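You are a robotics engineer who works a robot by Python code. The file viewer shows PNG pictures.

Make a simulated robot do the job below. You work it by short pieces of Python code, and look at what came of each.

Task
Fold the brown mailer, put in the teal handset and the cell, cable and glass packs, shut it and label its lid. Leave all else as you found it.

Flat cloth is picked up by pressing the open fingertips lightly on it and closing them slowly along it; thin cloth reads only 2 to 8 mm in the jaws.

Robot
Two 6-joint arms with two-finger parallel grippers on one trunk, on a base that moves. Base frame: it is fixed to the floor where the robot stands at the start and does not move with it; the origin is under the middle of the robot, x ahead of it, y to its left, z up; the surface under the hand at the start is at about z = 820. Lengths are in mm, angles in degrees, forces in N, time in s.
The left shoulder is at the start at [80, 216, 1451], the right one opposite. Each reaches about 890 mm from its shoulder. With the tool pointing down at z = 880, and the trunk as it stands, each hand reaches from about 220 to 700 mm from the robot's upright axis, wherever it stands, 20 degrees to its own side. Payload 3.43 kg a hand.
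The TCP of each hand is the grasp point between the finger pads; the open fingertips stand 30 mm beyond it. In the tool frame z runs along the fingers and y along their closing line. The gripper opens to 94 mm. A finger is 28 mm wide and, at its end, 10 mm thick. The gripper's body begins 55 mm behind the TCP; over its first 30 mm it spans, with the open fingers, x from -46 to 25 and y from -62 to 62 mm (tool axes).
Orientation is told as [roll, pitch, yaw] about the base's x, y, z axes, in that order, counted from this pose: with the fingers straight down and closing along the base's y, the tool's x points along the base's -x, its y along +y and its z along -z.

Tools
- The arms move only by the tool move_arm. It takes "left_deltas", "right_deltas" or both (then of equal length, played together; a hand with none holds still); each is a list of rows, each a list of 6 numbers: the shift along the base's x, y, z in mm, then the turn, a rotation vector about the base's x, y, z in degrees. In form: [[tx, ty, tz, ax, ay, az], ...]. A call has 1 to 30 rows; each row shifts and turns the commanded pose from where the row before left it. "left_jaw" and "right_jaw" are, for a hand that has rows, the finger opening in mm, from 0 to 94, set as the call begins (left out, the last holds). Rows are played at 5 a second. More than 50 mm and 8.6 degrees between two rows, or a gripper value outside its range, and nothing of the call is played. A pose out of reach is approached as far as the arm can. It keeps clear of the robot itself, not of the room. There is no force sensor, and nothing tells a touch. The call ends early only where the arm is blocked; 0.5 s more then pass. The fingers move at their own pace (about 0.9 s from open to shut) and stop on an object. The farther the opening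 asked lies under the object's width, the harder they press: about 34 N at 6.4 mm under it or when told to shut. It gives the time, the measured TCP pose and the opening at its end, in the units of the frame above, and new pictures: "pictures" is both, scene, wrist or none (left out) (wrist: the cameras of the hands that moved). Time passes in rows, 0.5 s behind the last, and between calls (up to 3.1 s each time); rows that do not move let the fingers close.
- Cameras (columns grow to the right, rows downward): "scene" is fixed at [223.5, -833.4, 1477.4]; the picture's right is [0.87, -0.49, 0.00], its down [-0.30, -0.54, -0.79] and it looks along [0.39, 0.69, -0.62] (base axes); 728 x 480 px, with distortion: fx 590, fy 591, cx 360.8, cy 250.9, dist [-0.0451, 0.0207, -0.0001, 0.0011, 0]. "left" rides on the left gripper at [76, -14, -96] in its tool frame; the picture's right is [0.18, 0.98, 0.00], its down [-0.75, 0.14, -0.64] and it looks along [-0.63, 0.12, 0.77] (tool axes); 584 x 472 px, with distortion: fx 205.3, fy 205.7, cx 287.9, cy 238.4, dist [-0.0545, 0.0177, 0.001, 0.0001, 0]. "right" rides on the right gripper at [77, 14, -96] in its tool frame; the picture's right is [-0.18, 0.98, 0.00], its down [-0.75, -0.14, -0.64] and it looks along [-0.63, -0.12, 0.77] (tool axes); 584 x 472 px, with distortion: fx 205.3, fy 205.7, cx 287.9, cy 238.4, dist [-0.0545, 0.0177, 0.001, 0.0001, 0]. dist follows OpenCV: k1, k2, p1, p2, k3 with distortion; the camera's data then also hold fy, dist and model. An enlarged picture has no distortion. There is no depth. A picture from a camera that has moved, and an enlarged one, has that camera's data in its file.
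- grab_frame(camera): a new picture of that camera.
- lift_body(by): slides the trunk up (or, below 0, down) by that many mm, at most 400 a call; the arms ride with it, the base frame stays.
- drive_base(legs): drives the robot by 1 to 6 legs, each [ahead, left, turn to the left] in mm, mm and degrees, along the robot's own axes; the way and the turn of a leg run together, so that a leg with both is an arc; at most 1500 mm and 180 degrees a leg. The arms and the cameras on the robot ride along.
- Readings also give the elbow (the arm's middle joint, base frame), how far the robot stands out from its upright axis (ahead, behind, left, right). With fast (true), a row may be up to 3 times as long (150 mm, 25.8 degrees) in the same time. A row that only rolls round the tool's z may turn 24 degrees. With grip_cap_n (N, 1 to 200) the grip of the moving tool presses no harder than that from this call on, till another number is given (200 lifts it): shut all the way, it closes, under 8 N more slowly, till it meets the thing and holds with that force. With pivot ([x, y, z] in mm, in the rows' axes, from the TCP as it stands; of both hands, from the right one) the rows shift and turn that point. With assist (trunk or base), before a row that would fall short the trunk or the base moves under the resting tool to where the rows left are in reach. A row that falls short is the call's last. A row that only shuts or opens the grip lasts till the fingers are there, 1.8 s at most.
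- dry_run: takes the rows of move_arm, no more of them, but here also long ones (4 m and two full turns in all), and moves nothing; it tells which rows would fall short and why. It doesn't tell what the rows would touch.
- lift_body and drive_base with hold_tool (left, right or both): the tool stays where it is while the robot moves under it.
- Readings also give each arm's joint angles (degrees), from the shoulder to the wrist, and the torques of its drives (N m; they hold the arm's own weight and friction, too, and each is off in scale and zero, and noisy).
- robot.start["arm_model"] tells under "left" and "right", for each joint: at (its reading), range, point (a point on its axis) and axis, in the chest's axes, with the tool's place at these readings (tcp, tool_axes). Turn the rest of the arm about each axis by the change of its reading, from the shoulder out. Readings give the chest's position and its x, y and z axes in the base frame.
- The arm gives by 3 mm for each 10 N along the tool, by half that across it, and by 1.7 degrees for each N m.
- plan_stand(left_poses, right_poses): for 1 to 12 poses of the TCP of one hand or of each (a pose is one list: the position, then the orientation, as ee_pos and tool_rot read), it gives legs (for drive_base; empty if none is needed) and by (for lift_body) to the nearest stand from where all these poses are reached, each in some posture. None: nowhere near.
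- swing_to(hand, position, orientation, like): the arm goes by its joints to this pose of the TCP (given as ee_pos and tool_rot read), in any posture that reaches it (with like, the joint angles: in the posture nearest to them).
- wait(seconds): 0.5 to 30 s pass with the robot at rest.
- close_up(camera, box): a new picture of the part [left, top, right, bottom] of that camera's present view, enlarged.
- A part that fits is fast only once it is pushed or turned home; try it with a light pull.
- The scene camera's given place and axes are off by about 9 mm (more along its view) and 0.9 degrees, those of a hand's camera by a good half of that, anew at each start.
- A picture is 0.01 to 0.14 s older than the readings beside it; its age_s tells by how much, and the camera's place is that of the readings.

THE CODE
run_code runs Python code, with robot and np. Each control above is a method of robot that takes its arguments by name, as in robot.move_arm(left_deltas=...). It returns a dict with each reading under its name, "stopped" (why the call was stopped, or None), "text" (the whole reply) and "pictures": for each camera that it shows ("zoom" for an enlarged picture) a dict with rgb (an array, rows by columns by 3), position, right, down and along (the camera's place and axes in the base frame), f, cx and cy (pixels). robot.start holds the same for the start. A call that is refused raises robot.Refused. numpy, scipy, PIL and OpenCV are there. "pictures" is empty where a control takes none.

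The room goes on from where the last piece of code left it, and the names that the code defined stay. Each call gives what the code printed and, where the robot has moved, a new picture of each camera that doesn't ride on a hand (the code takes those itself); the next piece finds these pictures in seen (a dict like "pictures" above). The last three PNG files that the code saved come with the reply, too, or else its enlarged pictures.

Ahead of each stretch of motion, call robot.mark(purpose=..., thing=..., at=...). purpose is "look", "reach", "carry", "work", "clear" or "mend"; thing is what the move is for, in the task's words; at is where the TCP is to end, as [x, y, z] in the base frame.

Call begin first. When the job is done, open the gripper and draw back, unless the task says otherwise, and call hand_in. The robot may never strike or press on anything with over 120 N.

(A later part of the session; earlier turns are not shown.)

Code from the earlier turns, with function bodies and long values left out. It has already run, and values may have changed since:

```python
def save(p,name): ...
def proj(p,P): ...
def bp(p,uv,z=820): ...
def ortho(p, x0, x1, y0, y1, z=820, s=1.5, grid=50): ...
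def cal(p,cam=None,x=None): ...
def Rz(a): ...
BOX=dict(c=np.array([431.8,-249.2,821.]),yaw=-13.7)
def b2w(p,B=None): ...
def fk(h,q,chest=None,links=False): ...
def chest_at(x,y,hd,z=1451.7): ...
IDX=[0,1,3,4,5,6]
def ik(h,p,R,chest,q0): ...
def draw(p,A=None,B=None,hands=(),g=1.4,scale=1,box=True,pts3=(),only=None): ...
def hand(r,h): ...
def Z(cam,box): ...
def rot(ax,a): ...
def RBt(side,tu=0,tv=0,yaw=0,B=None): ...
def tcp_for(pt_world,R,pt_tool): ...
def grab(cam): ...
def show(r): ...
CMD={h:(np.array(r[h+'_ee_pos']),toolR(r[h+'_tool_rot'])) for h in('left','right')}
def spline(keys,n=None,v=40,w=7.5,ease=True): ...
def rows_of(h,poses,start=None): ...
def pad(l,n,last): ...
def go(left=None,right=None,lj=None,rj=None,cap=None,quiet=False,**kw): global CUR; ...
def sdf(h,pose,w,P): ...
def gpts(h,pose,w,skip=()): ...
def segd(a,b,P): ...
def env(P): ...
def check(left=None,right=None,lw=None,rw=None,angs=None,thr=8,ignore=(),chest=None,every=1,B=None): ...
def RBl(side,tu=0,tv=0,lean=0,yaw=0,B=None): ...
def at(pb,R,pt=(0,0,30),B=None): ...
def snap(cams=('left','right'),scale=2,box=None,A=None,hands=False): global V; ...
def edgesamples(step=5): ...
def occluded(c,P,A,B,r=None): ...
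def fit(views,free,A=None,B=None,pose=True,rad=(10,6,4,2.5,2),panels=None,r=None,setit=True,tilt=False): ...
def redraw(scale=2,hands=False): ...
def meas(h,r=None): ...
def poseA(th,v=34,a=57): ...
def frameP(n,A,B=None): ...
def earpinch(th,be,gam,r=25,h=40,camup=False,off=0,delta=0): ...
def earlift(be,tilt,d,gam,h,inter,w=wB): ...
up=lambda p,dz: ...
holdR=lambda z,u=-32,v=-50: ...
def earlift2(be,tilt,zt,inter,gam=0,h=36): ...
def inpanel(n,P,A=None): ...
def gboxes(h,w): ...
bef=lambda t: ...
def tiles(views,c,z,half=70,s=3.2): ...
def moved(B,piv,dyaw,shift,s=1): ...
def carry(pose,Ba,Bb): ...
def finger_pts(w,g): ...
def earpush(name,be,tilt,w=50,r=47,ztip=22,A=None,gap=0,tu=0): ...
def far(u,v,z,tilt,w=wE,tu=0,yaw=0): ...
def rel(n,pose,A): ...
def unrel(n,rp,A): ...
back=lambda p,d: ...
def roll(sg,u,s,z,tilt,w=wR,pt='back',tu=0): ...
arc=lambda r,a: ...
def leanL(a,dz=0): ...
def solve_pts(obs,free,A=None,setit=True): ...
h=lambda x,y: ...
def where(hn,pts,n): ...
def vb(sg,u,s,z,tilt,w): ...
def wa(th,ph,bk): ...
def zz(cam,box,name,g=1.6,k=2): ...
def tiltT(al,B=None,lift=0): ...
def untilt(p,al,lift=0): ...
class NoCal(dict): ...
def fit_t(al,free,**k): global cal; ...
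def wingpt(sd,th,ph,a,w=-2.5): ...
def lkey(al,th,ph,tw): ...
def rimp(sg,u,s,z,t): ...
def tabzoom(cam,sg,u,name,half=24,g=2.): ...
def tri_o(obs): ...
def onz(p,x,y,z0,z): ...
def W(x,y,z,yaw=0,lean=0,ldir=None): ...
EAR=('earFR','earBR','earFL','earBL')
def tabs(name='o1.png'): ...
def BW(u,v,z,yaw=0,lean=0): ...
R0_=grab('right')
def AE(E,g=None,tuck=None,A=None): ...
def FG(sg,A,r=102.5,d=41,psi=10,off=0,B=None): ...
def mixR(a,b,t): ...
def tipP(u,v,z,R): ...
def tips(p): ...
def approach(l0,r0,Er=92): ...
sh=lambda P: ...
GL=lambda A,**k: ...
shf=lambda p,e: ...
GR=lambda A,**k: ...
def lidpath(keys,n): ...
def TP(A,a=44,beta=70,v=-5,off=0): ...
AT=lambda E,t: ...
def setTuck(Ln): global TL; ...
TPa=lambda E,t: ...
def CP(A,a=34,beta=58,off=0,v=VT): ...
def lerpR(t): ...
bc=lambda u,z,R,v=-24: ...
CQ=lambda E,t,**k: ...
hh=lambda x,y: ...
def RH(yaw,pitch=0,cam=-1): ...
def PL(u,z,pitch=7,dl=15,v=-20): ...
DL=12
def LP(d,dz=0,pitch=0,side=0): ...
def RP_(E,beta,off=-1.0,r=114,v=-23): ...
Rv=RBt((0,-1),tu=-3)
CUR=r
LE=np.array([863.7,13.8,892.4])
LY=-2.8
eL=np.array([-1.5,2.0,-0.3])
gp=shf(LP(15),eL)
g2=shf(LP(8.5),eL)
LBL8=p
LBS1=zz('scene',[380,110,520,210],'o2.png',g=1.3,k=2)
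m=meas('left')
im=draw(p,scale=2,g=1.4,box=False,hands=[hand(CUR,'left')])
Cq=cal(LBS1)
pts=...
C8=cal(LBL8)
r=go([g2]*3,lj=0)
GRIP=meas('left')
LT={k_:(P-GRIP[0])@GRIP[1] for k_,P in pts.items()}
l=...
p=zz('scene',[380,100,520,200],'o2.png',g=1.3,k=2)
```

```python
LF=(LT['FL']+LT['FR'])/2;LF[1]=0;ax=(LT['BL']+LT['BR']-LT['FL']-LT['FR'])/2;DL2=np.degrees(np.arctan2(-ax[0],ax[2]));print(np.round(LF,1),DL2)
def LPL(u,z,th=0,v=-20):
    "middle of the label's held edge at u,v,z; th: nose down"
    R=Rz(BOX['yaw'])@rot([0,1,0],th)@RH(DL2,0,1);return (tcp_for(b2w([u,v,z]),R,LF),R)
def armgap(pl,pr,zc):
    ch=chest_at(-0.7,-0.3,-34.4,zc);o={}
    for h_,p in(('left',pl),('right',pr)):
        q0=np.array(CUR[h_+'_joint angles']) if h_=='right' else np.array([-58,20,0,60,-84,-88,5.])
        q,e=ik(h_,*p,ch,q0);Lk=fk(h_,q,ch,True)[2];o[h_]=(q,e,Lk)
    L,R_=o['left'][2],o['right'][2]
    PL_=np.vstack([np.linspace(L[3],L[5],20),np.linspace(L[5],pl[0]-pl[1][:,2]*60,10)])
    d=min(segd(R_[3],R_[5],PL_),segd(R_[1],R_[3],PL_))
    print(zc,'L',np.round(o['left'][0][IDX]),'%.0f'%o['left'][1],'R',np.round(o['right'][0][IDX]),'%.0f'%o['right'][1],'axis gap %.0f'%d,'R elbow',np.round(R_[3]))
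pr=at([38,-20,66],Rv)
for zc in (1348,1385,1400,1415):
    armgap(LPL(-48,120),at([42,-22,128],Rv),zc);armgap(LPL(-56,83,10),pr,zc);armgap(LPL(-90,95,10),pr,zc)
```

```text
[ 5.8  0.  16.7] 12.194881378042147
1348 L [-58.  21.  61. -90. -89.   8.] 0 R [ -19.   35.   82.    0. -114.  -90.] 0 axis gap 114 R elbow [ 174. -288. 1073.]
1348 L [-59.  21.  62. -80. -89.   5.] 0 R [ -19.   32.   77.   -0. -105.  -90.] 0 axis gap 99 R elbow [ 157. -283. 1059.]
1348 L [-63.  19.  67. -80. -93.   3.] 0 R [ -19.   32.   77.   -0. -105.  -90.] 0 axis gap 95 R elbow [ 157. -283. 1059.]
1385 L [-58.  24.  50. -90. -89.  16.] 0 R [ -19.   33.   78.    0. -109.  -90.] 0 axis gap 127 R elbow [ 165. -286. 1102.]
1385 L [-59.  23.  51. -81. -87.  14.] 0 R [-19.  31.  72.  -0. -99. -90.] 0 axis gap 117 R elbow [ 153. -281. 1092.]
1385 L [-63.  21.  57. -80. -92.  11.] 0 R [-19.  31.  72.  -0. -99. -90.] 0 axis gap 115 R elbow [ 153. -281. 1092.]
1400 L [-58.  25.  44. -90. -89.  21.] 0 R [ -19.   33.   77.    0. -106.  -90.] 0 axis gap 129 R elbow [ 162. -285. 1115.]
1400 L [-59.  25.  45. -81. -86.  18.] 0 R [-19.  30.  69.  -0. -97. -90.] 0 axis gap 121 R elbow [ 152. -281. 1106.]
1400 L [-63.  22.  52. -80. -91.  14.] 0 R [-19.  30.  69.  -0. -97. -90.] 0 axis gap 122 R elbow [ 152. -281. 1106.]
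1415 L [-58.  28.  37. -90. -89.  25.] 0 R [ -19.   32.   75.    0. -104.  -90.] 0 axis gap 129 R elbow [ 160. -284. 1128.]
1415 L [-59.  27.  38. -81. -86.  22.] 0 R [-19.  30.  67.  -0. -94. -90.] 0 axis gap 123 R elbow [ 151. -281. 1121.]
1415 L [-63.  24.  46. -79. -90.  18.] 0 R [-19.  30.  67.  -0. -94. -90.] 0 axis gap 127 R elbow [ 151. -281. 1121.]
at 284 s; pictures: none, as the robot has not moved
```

```python
z0=CUR['chest position'][2]
r=robot.lift_body(by=54);CUR=r;dz=r['chest position'][2]-z0;print('dz',dz)
for h_ in CMD: CMD[h_]=up(CMD[h_],dz)
show(r)
g=CMD['left'];hovL=LPL(-48,120)
kl=[g,(np.array([690,-40,975.]),mixR(g[1],hovL[1],0.2)),(np.array([450,-175,965.]),mixR(g[1],hovL[1],0.75)),hovL]
l=spline(kl,v=40)
Rp=RBt((0,-1),tu=10)
hovR=at([48,-20,135],Rp,(0,-25,30))
r1=spline([CMD['right'],hovR],n=6)
check(l,r1,0,40,thr=12,ignore=EAR)
print(robot.dry_run(left_deltas=rows_of('left',l),right_deltas=rows_of('right',pad(r1,len(l),None)))['text'])
p=zz('left',[170,110,370,270],'o1.png',g=1.0,k=2)
LBS3=zz('scene',[380,80,520,180],'o2.png',g=1.3,k=2)
```

```text
dz 53.899999999999864
t 285.3 stopped None
  left [838.    6.7 966.1] [90.0, 0.4, -80.5] w 0.4 B [289.4 442.3 143.8] err [-1.6 -0.1 -0.5] rot 0.5 
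     q [14.7, 23.3, 0.0, 52.0, -114.5, -32.3, 28.0] tq [0.17, 14.02, 1.3, 6.37, -0.8, -0.34, 0.08]
  right [ 473.1 -372.6 1032.5] [-3.3, 0.2, 74.4] w 40.0 B [ 40.7 -21.5 210.2] err [ 0.4  0.4 -1.7] rot 0.4 
     q [-18.6, 34.8, 0.0, 82.5, -0.2, -114.0, -90.3] tq [-0.19, 20.21, -0.53, 6.45, 0.14, 0.07, 0.11]
  chest [1.0, -1.1, 1401.3] [-1.5, -1.2, -34.4]
 0 |L J[  13   19   59 -110  -32   23] |R J[ -19   35   81    0 -115  -90]
 1 |L J[  10   13   69 -103  -33   16] |R J[ -19   36   78    0 -115  -90]
 2 |L J[  7   7  76 -99 -35  11] |R J[ -19   37   75    0 -115  -90] SHORT 2
 3 |L J[  3   3  82 -97 -39   8] |R J[ -19   38   72    0 -115  -90] SHORT 3
 4 |L J[ -2  -1  86 -95 -43   7] |R J[ -19   39   68    0 -115  -90] SHORT 3
 5 |L J[ -8  -5  90 -94 -47   6] |R J[ -19   39   66    0 -115  -90] SHORT 3
 6 |L J[-15  -8  93 -94 -53   6] |R J[ -19   39   66    0 -115  -90] SHORT 3
 7 |L J[-22  -9  94 -93 -60   6] |R J[ -19   39   66    0 -115  -90] SHORT 3
 8 |L J[-30 -10  94 -92 -66   6] |R J[ -19   39   66    0 -115  -90] SHORT 3
 9 |L J[-37  -9  93 -92 -73   6] |R J[ -19   39   66    0 -115  -90] SHORT 3
10 |L J[-43  -7  91 -91 -78   6] |R J[ -19   39   66    0 -115  -90] SHORT 3
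11 |L J[-48  -4  87 -91 -81   7] |R J[ -19   39   66    0 -115  -90] SHORT 3
12 |L J[-52   0  82 -91 -85   8] |R J[ -19   39   66    0 -115  -90] SHORT 3
13 |L J[-55   6  74 -91 -87  10] |R J[ -19   39   66    0 -115  -90] SHORT 3
14 |L J[-57  13  65 -90 -88  13] |R J[ -19   39   66    0 -115  -90] SHORT 3 |hands 40
15 |L J[-58  21  51 -90 -89  18] |R J[ -19   39   66    0 -115  -90] SHORT 3 |hands 28
16 |L J[-58  25  44 -90 -89  21] |R J[ -19   39   66    0 -115  -90] SHORT 3 |hands 29
left hand would fall short: row 16, 17 (row 16: the arm would meet the robot's body; short by 43.0 mm and 1.0 degrees; no clear posture reaches the last pose from here; it does with the base 0.0 mm ahead and -100.0 to the left; it does with the tool turned by [0.0, 0.0, -30.0] degrees about the base axes; with assist the robot looks for a place from which the rows are in reach)
at 285 s; pictures: scene, o1.png, o2.png
```

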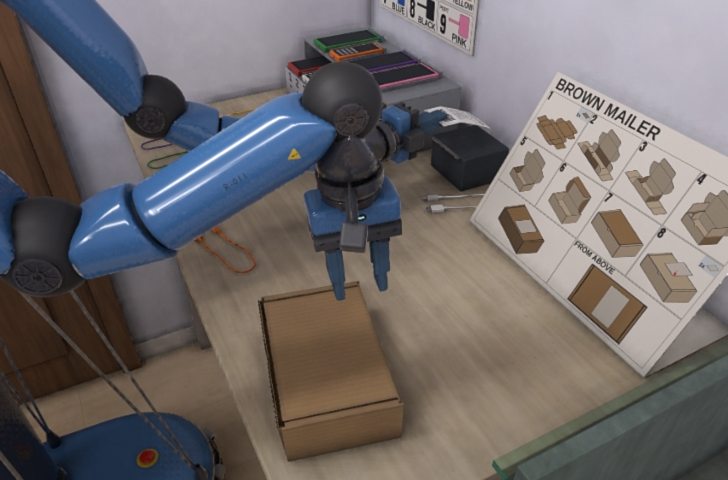

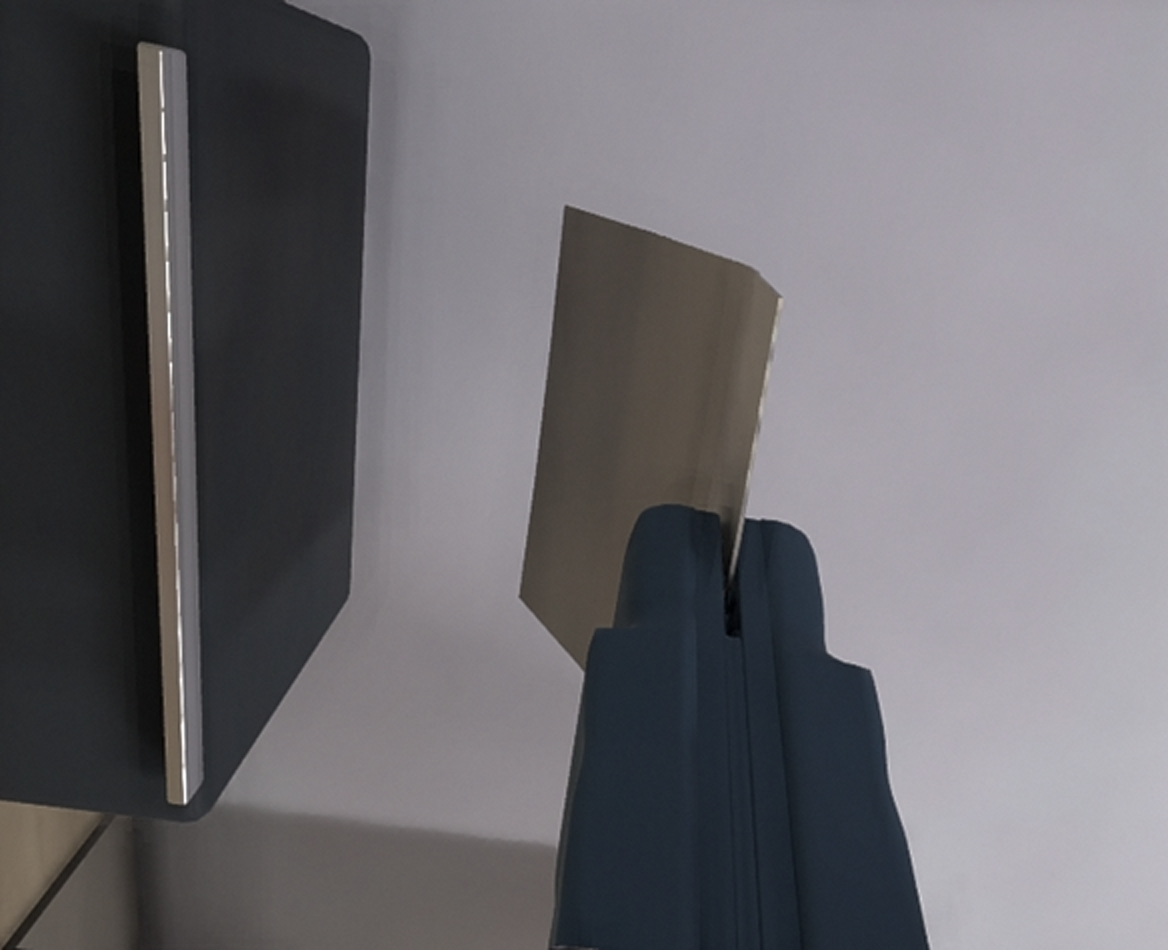

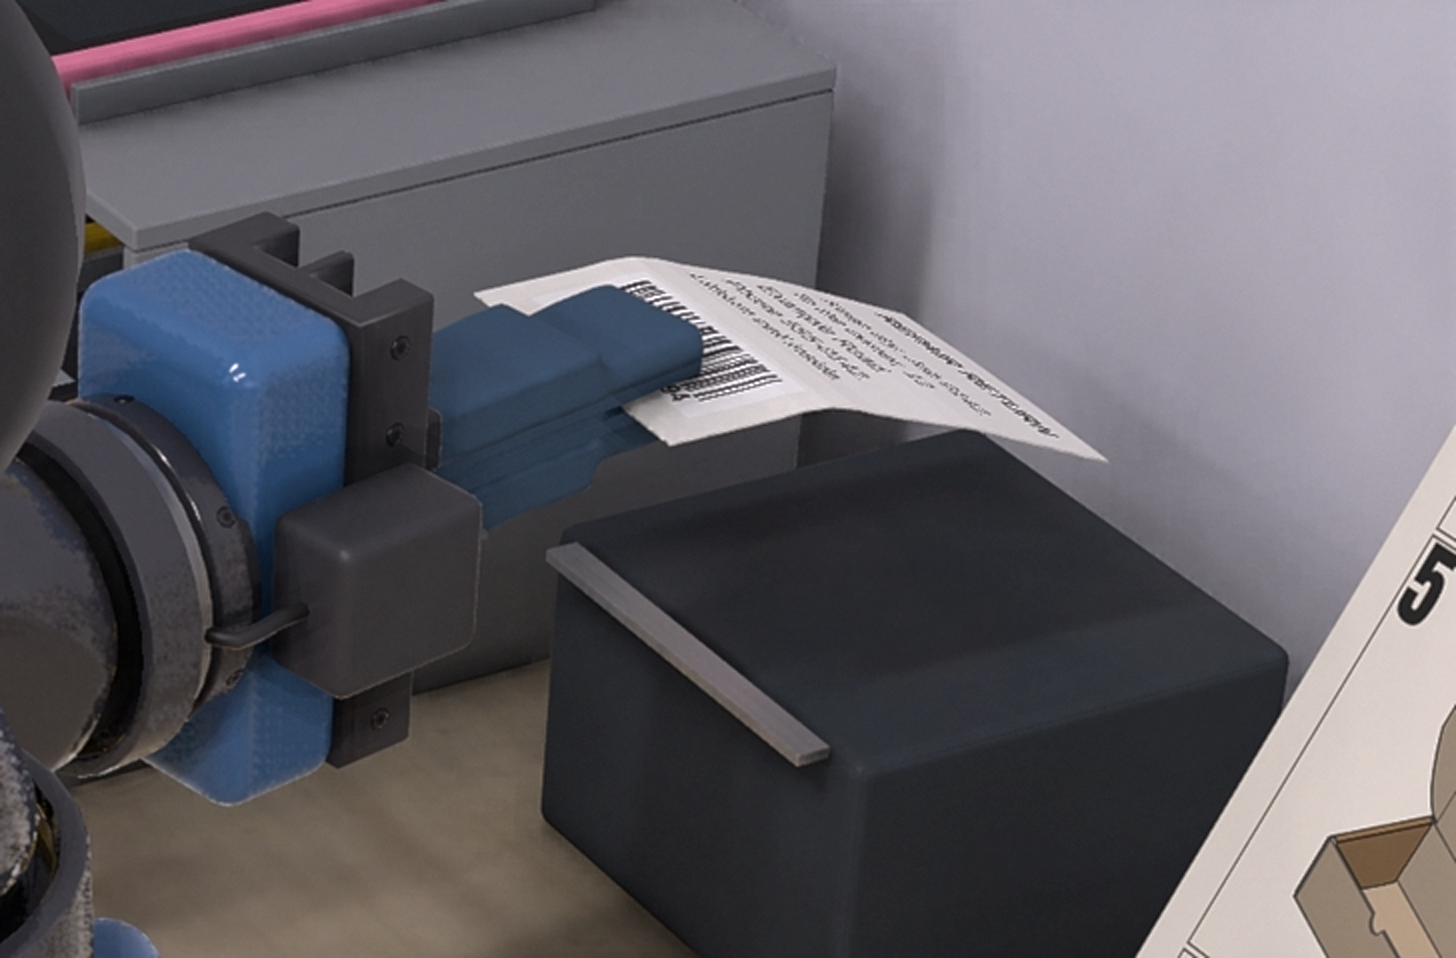

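```python
def dry(L=None,R=None):
    a={};n=max(len(x) for x in (L,R) if x)
    if L: a['left_deltas']=rows_of('left',pad(L,n,None))
    if R: a['right_deltas']=rows_of('right',pad(R,n,None))
    return robot.dry_run(**a)['text'][:230]
Lk=[kl[1],kl[2]]
print('A right still',dry(Lk+[hovL]))
away=at([40,-200,200],RBt((0,-1),tu=-10))
print('B right away',dry(Lk+[hovL],[away]))
print('C low, right away',dry(Lk+[LPL(-56,83,10)],[away]))
print('D low, right still',dry(Lk+[LPL(-56,83,10)]))
print('E hover v+20, right still',dry(Lk+[LPL(-48,120,0,v=20)]))
for tu in(-20,-3,6):
  for tv in (-25,0,20):
    print(tu,tv,dry(Lk+[LPL(-48,112),LPL(-56,83,10)],[at([42,-20,130],RBt((0,-1),tu=tu,tv=tv))]*3+[at([42,-20,68],RBt((0,-1),tu=tu,tv=tv))])[:130])
```

```text
A right still left hand would fall short: row 3 (row 3: the arm would meet the robot's body; short by 33.0 mm and 1.0 degrees; no clear posture reaches the last pose from here; it does with the base 0.0 mm ahead and -100.0 to the left; it does 
B right away left hand would fall short: row 3 (row 3: the arm would meet the robot's body; short by 33.0 mm and 1.0 degrees; no clear posture reaches the last pose from here; it does with the base 0.0 mm ahead and -100.0 to the left; it does 
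C low, right away left hand would fall short: row 3 (row 3: the arm would meet the robot's body; short by 47.0 mm and 2.0 degrees; no clear posture reaches the last pose from here; it does with the base 0.0 mm ahead and -100.0 to the left; it does 
D low, right still left hand would fall short: row 3 (row 3: the arm would meet the robot's body; short by 47.0 mm and 2.0 degrees; no clear posture reaches the last pose from here; it does with the base 0.0 mm ahead and -100.0 to the left; it does 
E hover v+20, right still left hand would fall short: row 3 (row 3: the arm would meet the robot's body; short by 7.0 mm and 0.0 degrees; no clear posture reaches the last pose from here; it does with the base -71.0 mm ahead and -71.0 to the left; it does 
-20 -25 left hand would fall short: row 3, 4 (row 3: the arm would meet the robot's body; short by 34.0 mm and 1.0 degrees; no clear postu
-20 0 left hand would fall short: row 3, 4 (row 3: the arm would meet the robot's body; short by 34.0 mm and 1.0 degrees; no clear postu
-20 20 left hand would fall short: row 3, 4 (row 3: the arm would meet the robot's body; short by 34.0 mm and 1.0 degrees; no clear postu
-3 -25 left hand would fall short: row 3, 4 (row 3: the arm would meet the robot's body; short by 34.0 mm and 1.0 degrees; no clear postu
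-3 0 left hand would fall short: row 3, 4 (row 3: the arm would meet the robot's body; short by 34.0 mm and 1.0 degrees; no clear postu
-3 20 left hand would fall short: row 3, 4 (row 3: the arm would meet the robot's body; short by 34.0 mm and 1.0 degrees; no clear postu
6 -25 left hand would fall short: row 3, 4 (row 3: the arm would meet the robot's body; short by 34.0 mm and 1.0 degrees; no clear postu
6 0 left hand would fall short: row 3, 4 (row 3: the arm would meet the robot's body; short by 34.0 mm and 1.0 degrees; no clear postu
6 20 left hand would fall short: row 3, 4 (row 3: the arm would meet the robot's body; short by 34.0 mm and 1.0 degrees; no clear postu
at 285 s; pictures: scene
```

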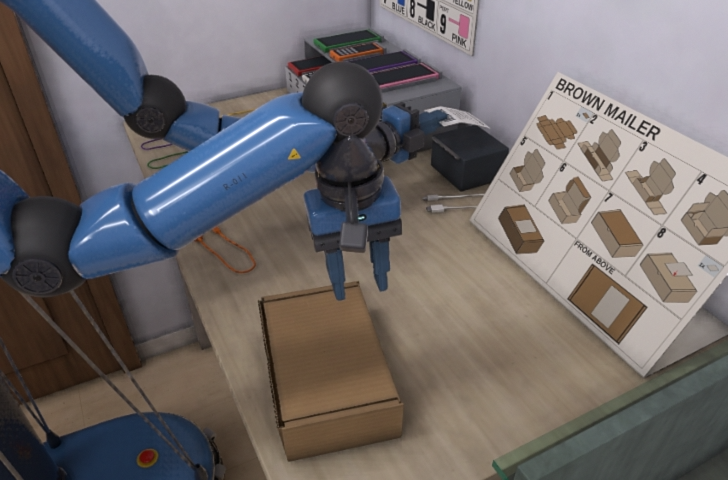

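```python
o_=np.array([-1.5,-1.2,0])
def emu(p,phi,sh=(0,0)):
    M=Rz(-phi);return (M@(p[0]-o_-np.r_[sh,0])+o_,M@p[1])
tL=[LPL(-48,120),LPL(-56,83,10),LPL(-92,92,10),LPL(-110,130,10)]
tR=[at([42,-20,135],Rv),at([42,-20,66],Rv),at([-20,-20,64],Rv),at([-20,-20,120],Rv)]
for phi in (-6,-9,-12,-15,-18):
    print(phi,dry([kl[1]]+[emu(p,phi) for p in tL],[CMD['right']]+[emu(p,phi) for p in tR])[:150])
for d_ in (30,50):
    s=-d_*np.array([np.cos(np.radians(-34.4)),np.sin(np.radians(-34.4))])
    print('back',d_,dry([kl[1]]+[emu(p,0,s) for p in tL],[CMD['right']]+[emu(p,0,s) for p in tR])[:150])
Rc=cal(grab('right'));save(draw(Rc,scale=2,g=1.1,box=False),'o1.png')
save(ortho(cal(R0_),-200,700,-1100,200,z=0,s=0.8,grid=100),'o2.png')
save(ortho(Rc,-400,600,-700,600,z=200,s=0.8,grid=100),'o3.png')
```

```text
-6 left hand would fall short: row 4, 5 (row 4: the arm would meet the robot's body; short by 21.0 mm and 0.0 degrees; no clear posture reaches the last 
-9 left hand would fall short: row 4, 5 (row 4: the arm would meet the robot's body; short by 3.0 mm and 0.0 degrees; no clear posture reaches the last p
-12 left hand would fall short: row 5 (row 5: the arm would meet the robot's body; short by 15.0 mm and 0.0 degrees; no clear posture reaches the last pos
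-15 every row is in reach
-18 every row is in reach
back 30 left hand would fall short: row 4, 5 (row 4: the arm would meet the robot's body; short by 29.0 mm and 0.0 degrees; no clear posture reaches the last 
back 50 left hand would fall short: row 4, 5 (row 4: the arm would meet the robot's body; short by 12.0 mm and 0.0 degrees; no clear posture reaches the last
at 285 s; pictures: scene, o1.png, o2.png, o3.png
```

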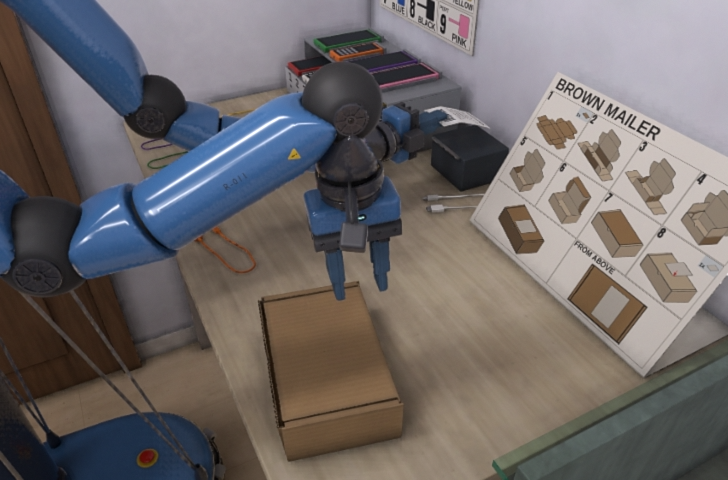

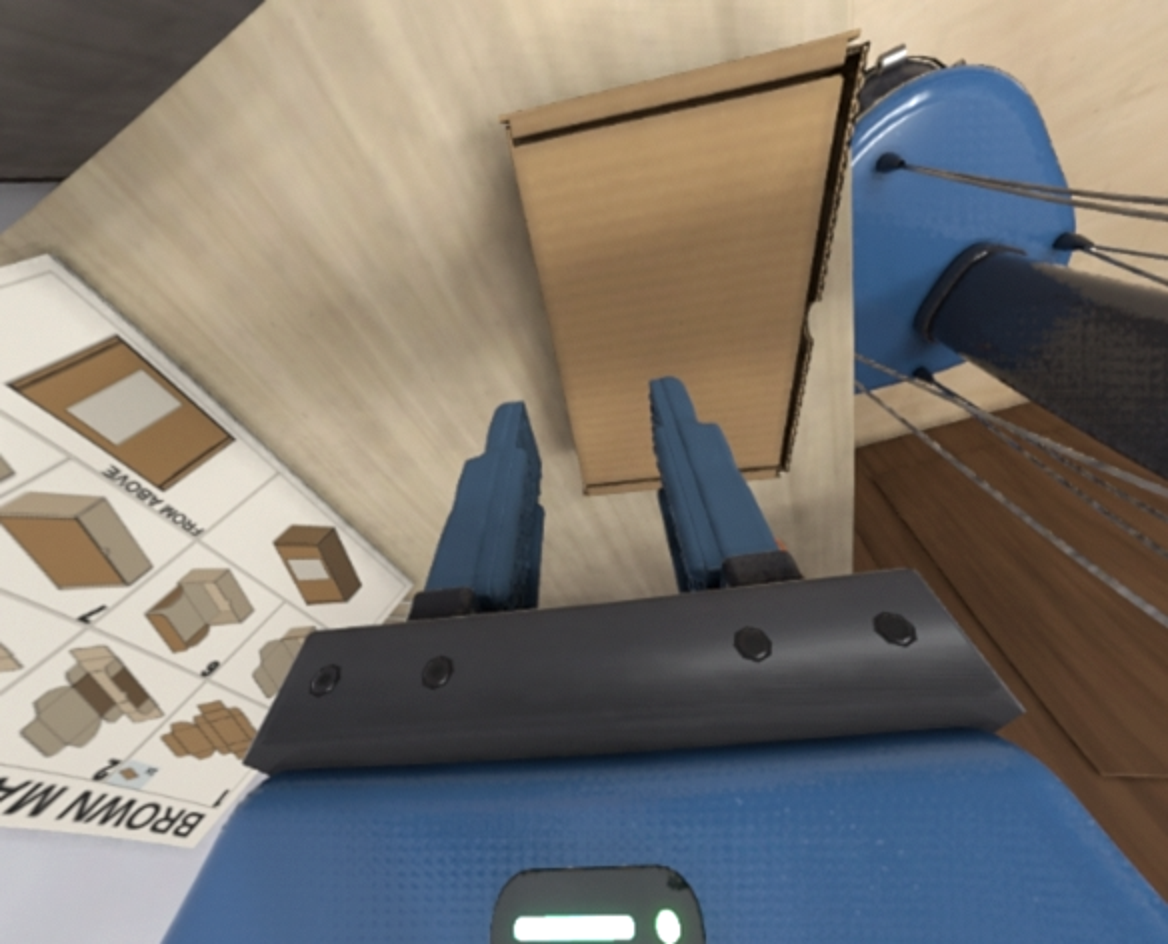

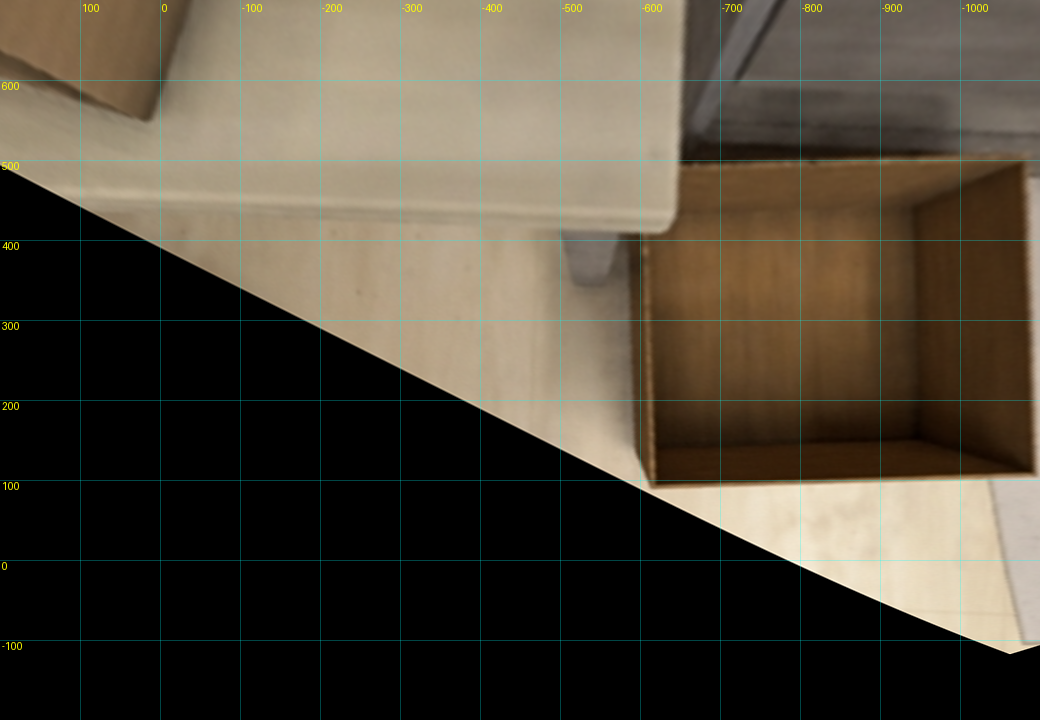

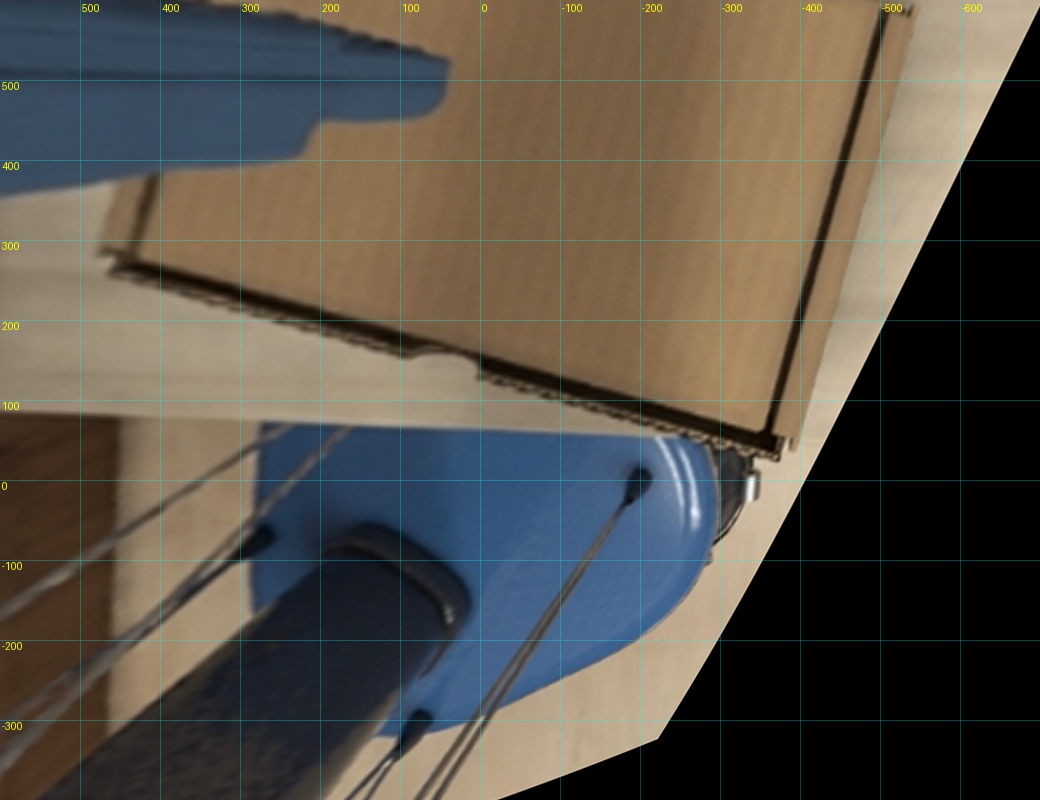

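```python
PHI=-16
g=CMD['left'];mid=emu(LPL(-48,140),PHI)
l=spline([g,(np.array([690,-55,972.]),mixR(g[1],mid[1],0.4)),mid],v=40)
check(l[::3]+[l[-1]],None,0,40,thr=14,ignore=EAR)
t=dry(l);print(t)
assert t.startswith('every')
robot.mark(purpose='carry',thing='label',at=[float(x) for x in LPL(-56,83,10)[0]])
go(l)
r=robot.drive_base(legs=[[0,0,PHI]],hold_tool='right');CUR=r;print(r['stopped'],r['text'][:200])
for h_ in CMD: CMD[h_]=meas(h_)
show(r)
V={'zoom':Z('scene',[200,230,440,470]),'right':grab('right'),'left':grab('left')}
redraw()
```

```text
0 |L J[  13   20   58 -110  -33   23] |R J[ -19   35   82    0 -114  -90]
 1 |L J[  1   6  78 -97 -44   9] |R J[ -19   35   82    0 -114  -90]
 2 |L J[-16   1  84 -93 -62   6] |R J[ -19   35   82    0 -114  -90]
 3 |L J[-35   3  80 -91 -81   7] |R J[ -19   35   82    0 -114  -90]
 4 |L J[-47  12  68 -89 -93  10] |R J[ -19   35   82    0 -114  -90]
 5 |L J[-47  12  68 -89 -93  10] |R J[ -19   35   82    0 -114  -90]
every row is in reach
t 288.4 stopped None
  left [ 450.4 -235.3  963.3] [89.9, 0.3, -77.1] w 0.4 B [-18.3 104.6 141. ] err [-3.   0.4  1. ] rot 0.5 
     q [-47.0, 12.1, 0.0, 67.9, -89.2, -94.0, 9.8] tq [0.71, 10.58, 1.3, 5.29, -1.39, 0.05, 0.05]
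  right [ 472.1 -371.6 1032.8] [-3.3, 0.2, 74.4] w 40.0 B [ 39.4 -20.8 210.5] err [-0.6  1.4 -1.4] rot 0.4 
     q [-18.6, 34.8, 0.0, 82.5, -0.2, -114.0, -90.4] tq [-0.32, 19.48, -0.05, 6.29, 0.2, 0.22, 0.16]
  chest [0.6, -1.0, 1401.4] [-1.5, -1.2, -34.4]
None t: 291.3
left_ee_pos: [371.1, -349.3, 962.2]
left_tool_rot: [89.9, 0.3, -92.9]
left_gripper_width: 0.4
left_joint angles: [-46.9, 12.1, 0.0, 67.9, -89.2, -93.9, 9.8]
left_joint torques: [0.24, 10.06, 
t 291.3 stopped None
  left [ 371.1 -349.3  962.2] [89.9, 0.3, -92.9] w 0.4 B [-63.9 -26.6 139.9] err [0. 0. 0.] rot 0.0 
     q [-46.9, 12.1, 0.0, 67.9, -89.2, -93.9, 9.8] tq [0.24, 10.06, 1.3, 5.21, -1.42, -0.02, 0.11]
  right [ 473.1 -369.2 1033.2] [-3.4, 0.5, 74.6] w 40.0 B [ 39.7 -18.2 210.9] err [0. 0. 0.] rot 0.0 
     q [-34.0, 45.8, 0.0, 62.1, -0.4, -104.4, -90.8] tq [-0.74, 23.09, -0.16, 6.32, 0.11, 0.16, 0.18]
  chest [0.6, -1.0, 1401.4] [1.6, 3.0, -49.8]
at 291 s; pictures: scene, o1.png, o2.png, o3.png
```

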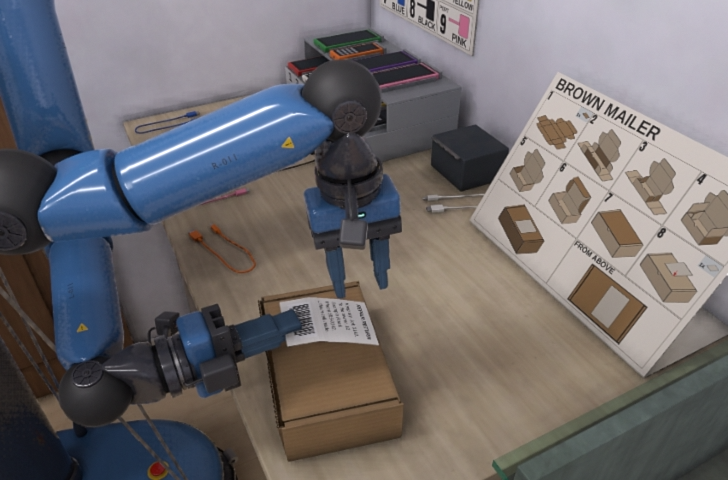

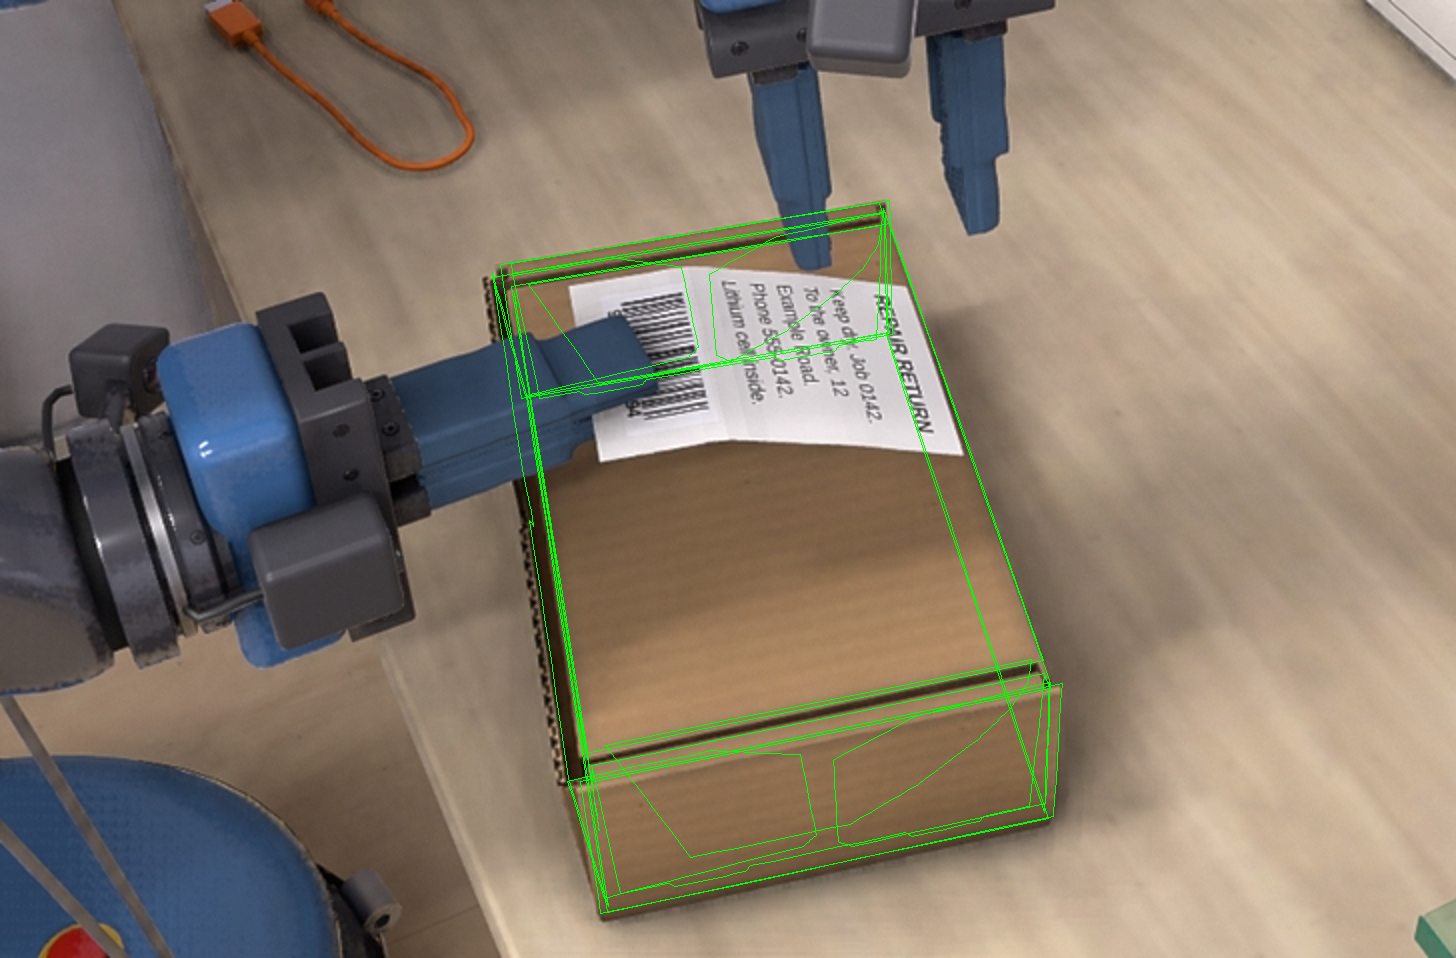

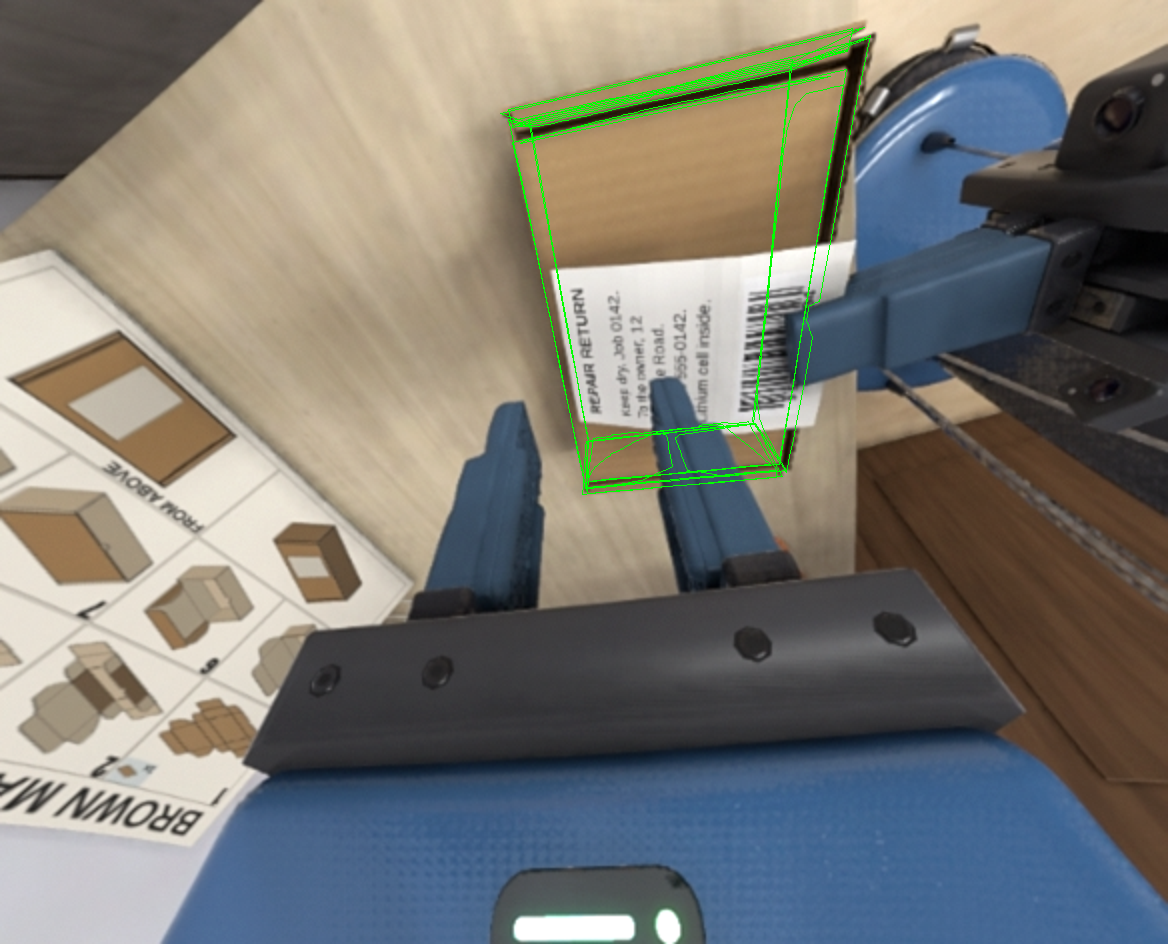

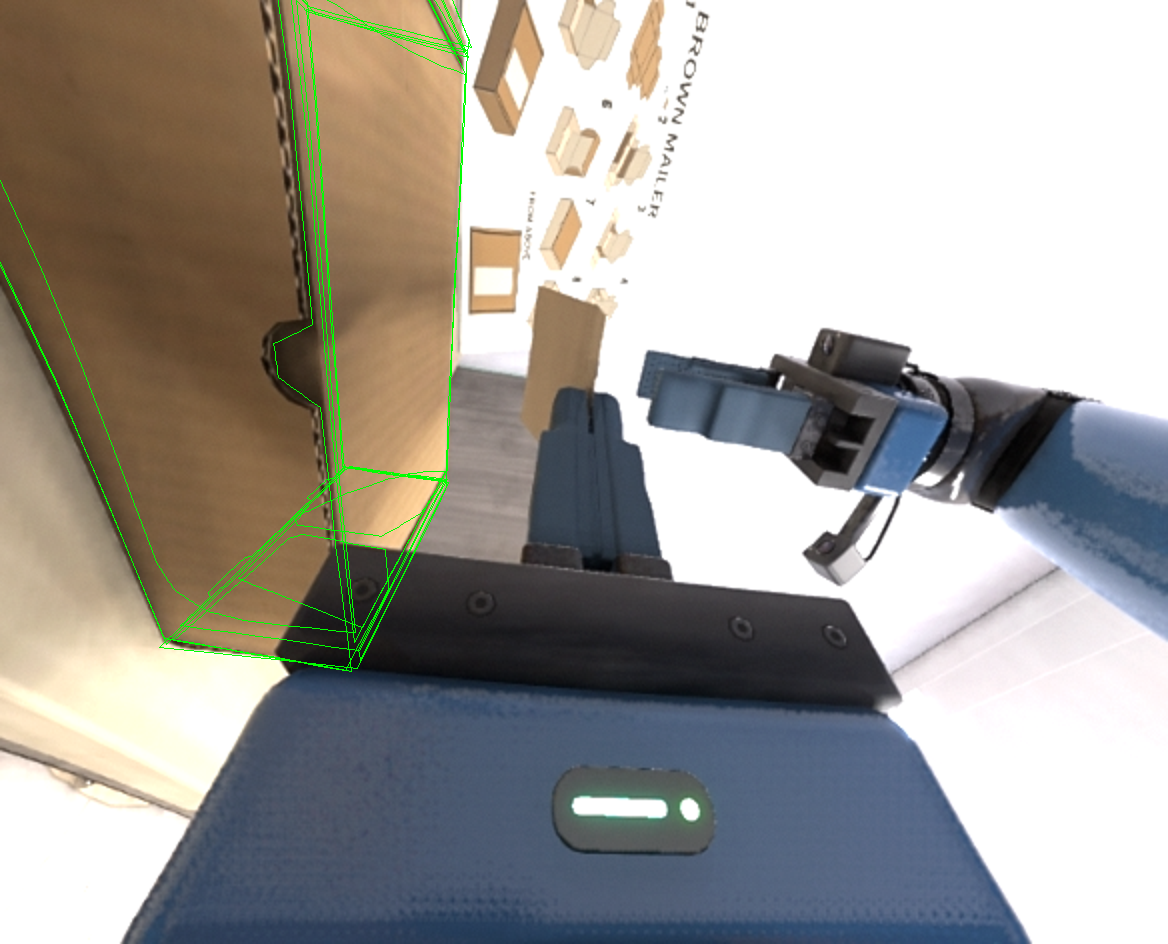

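```python
Ps=zz('scene',[240,270,420,440],'o1.png',g=1.2,k=2)
Pr=zz('right',[235,0,455,260],'o2.png',g=1.0,k=2)
Pl=zz('left',[230,125,330,235],'o3.png',g=1.2,k=2)
```

```text
at 291 s; pictures: o1.png, o2.png, o3.png
```

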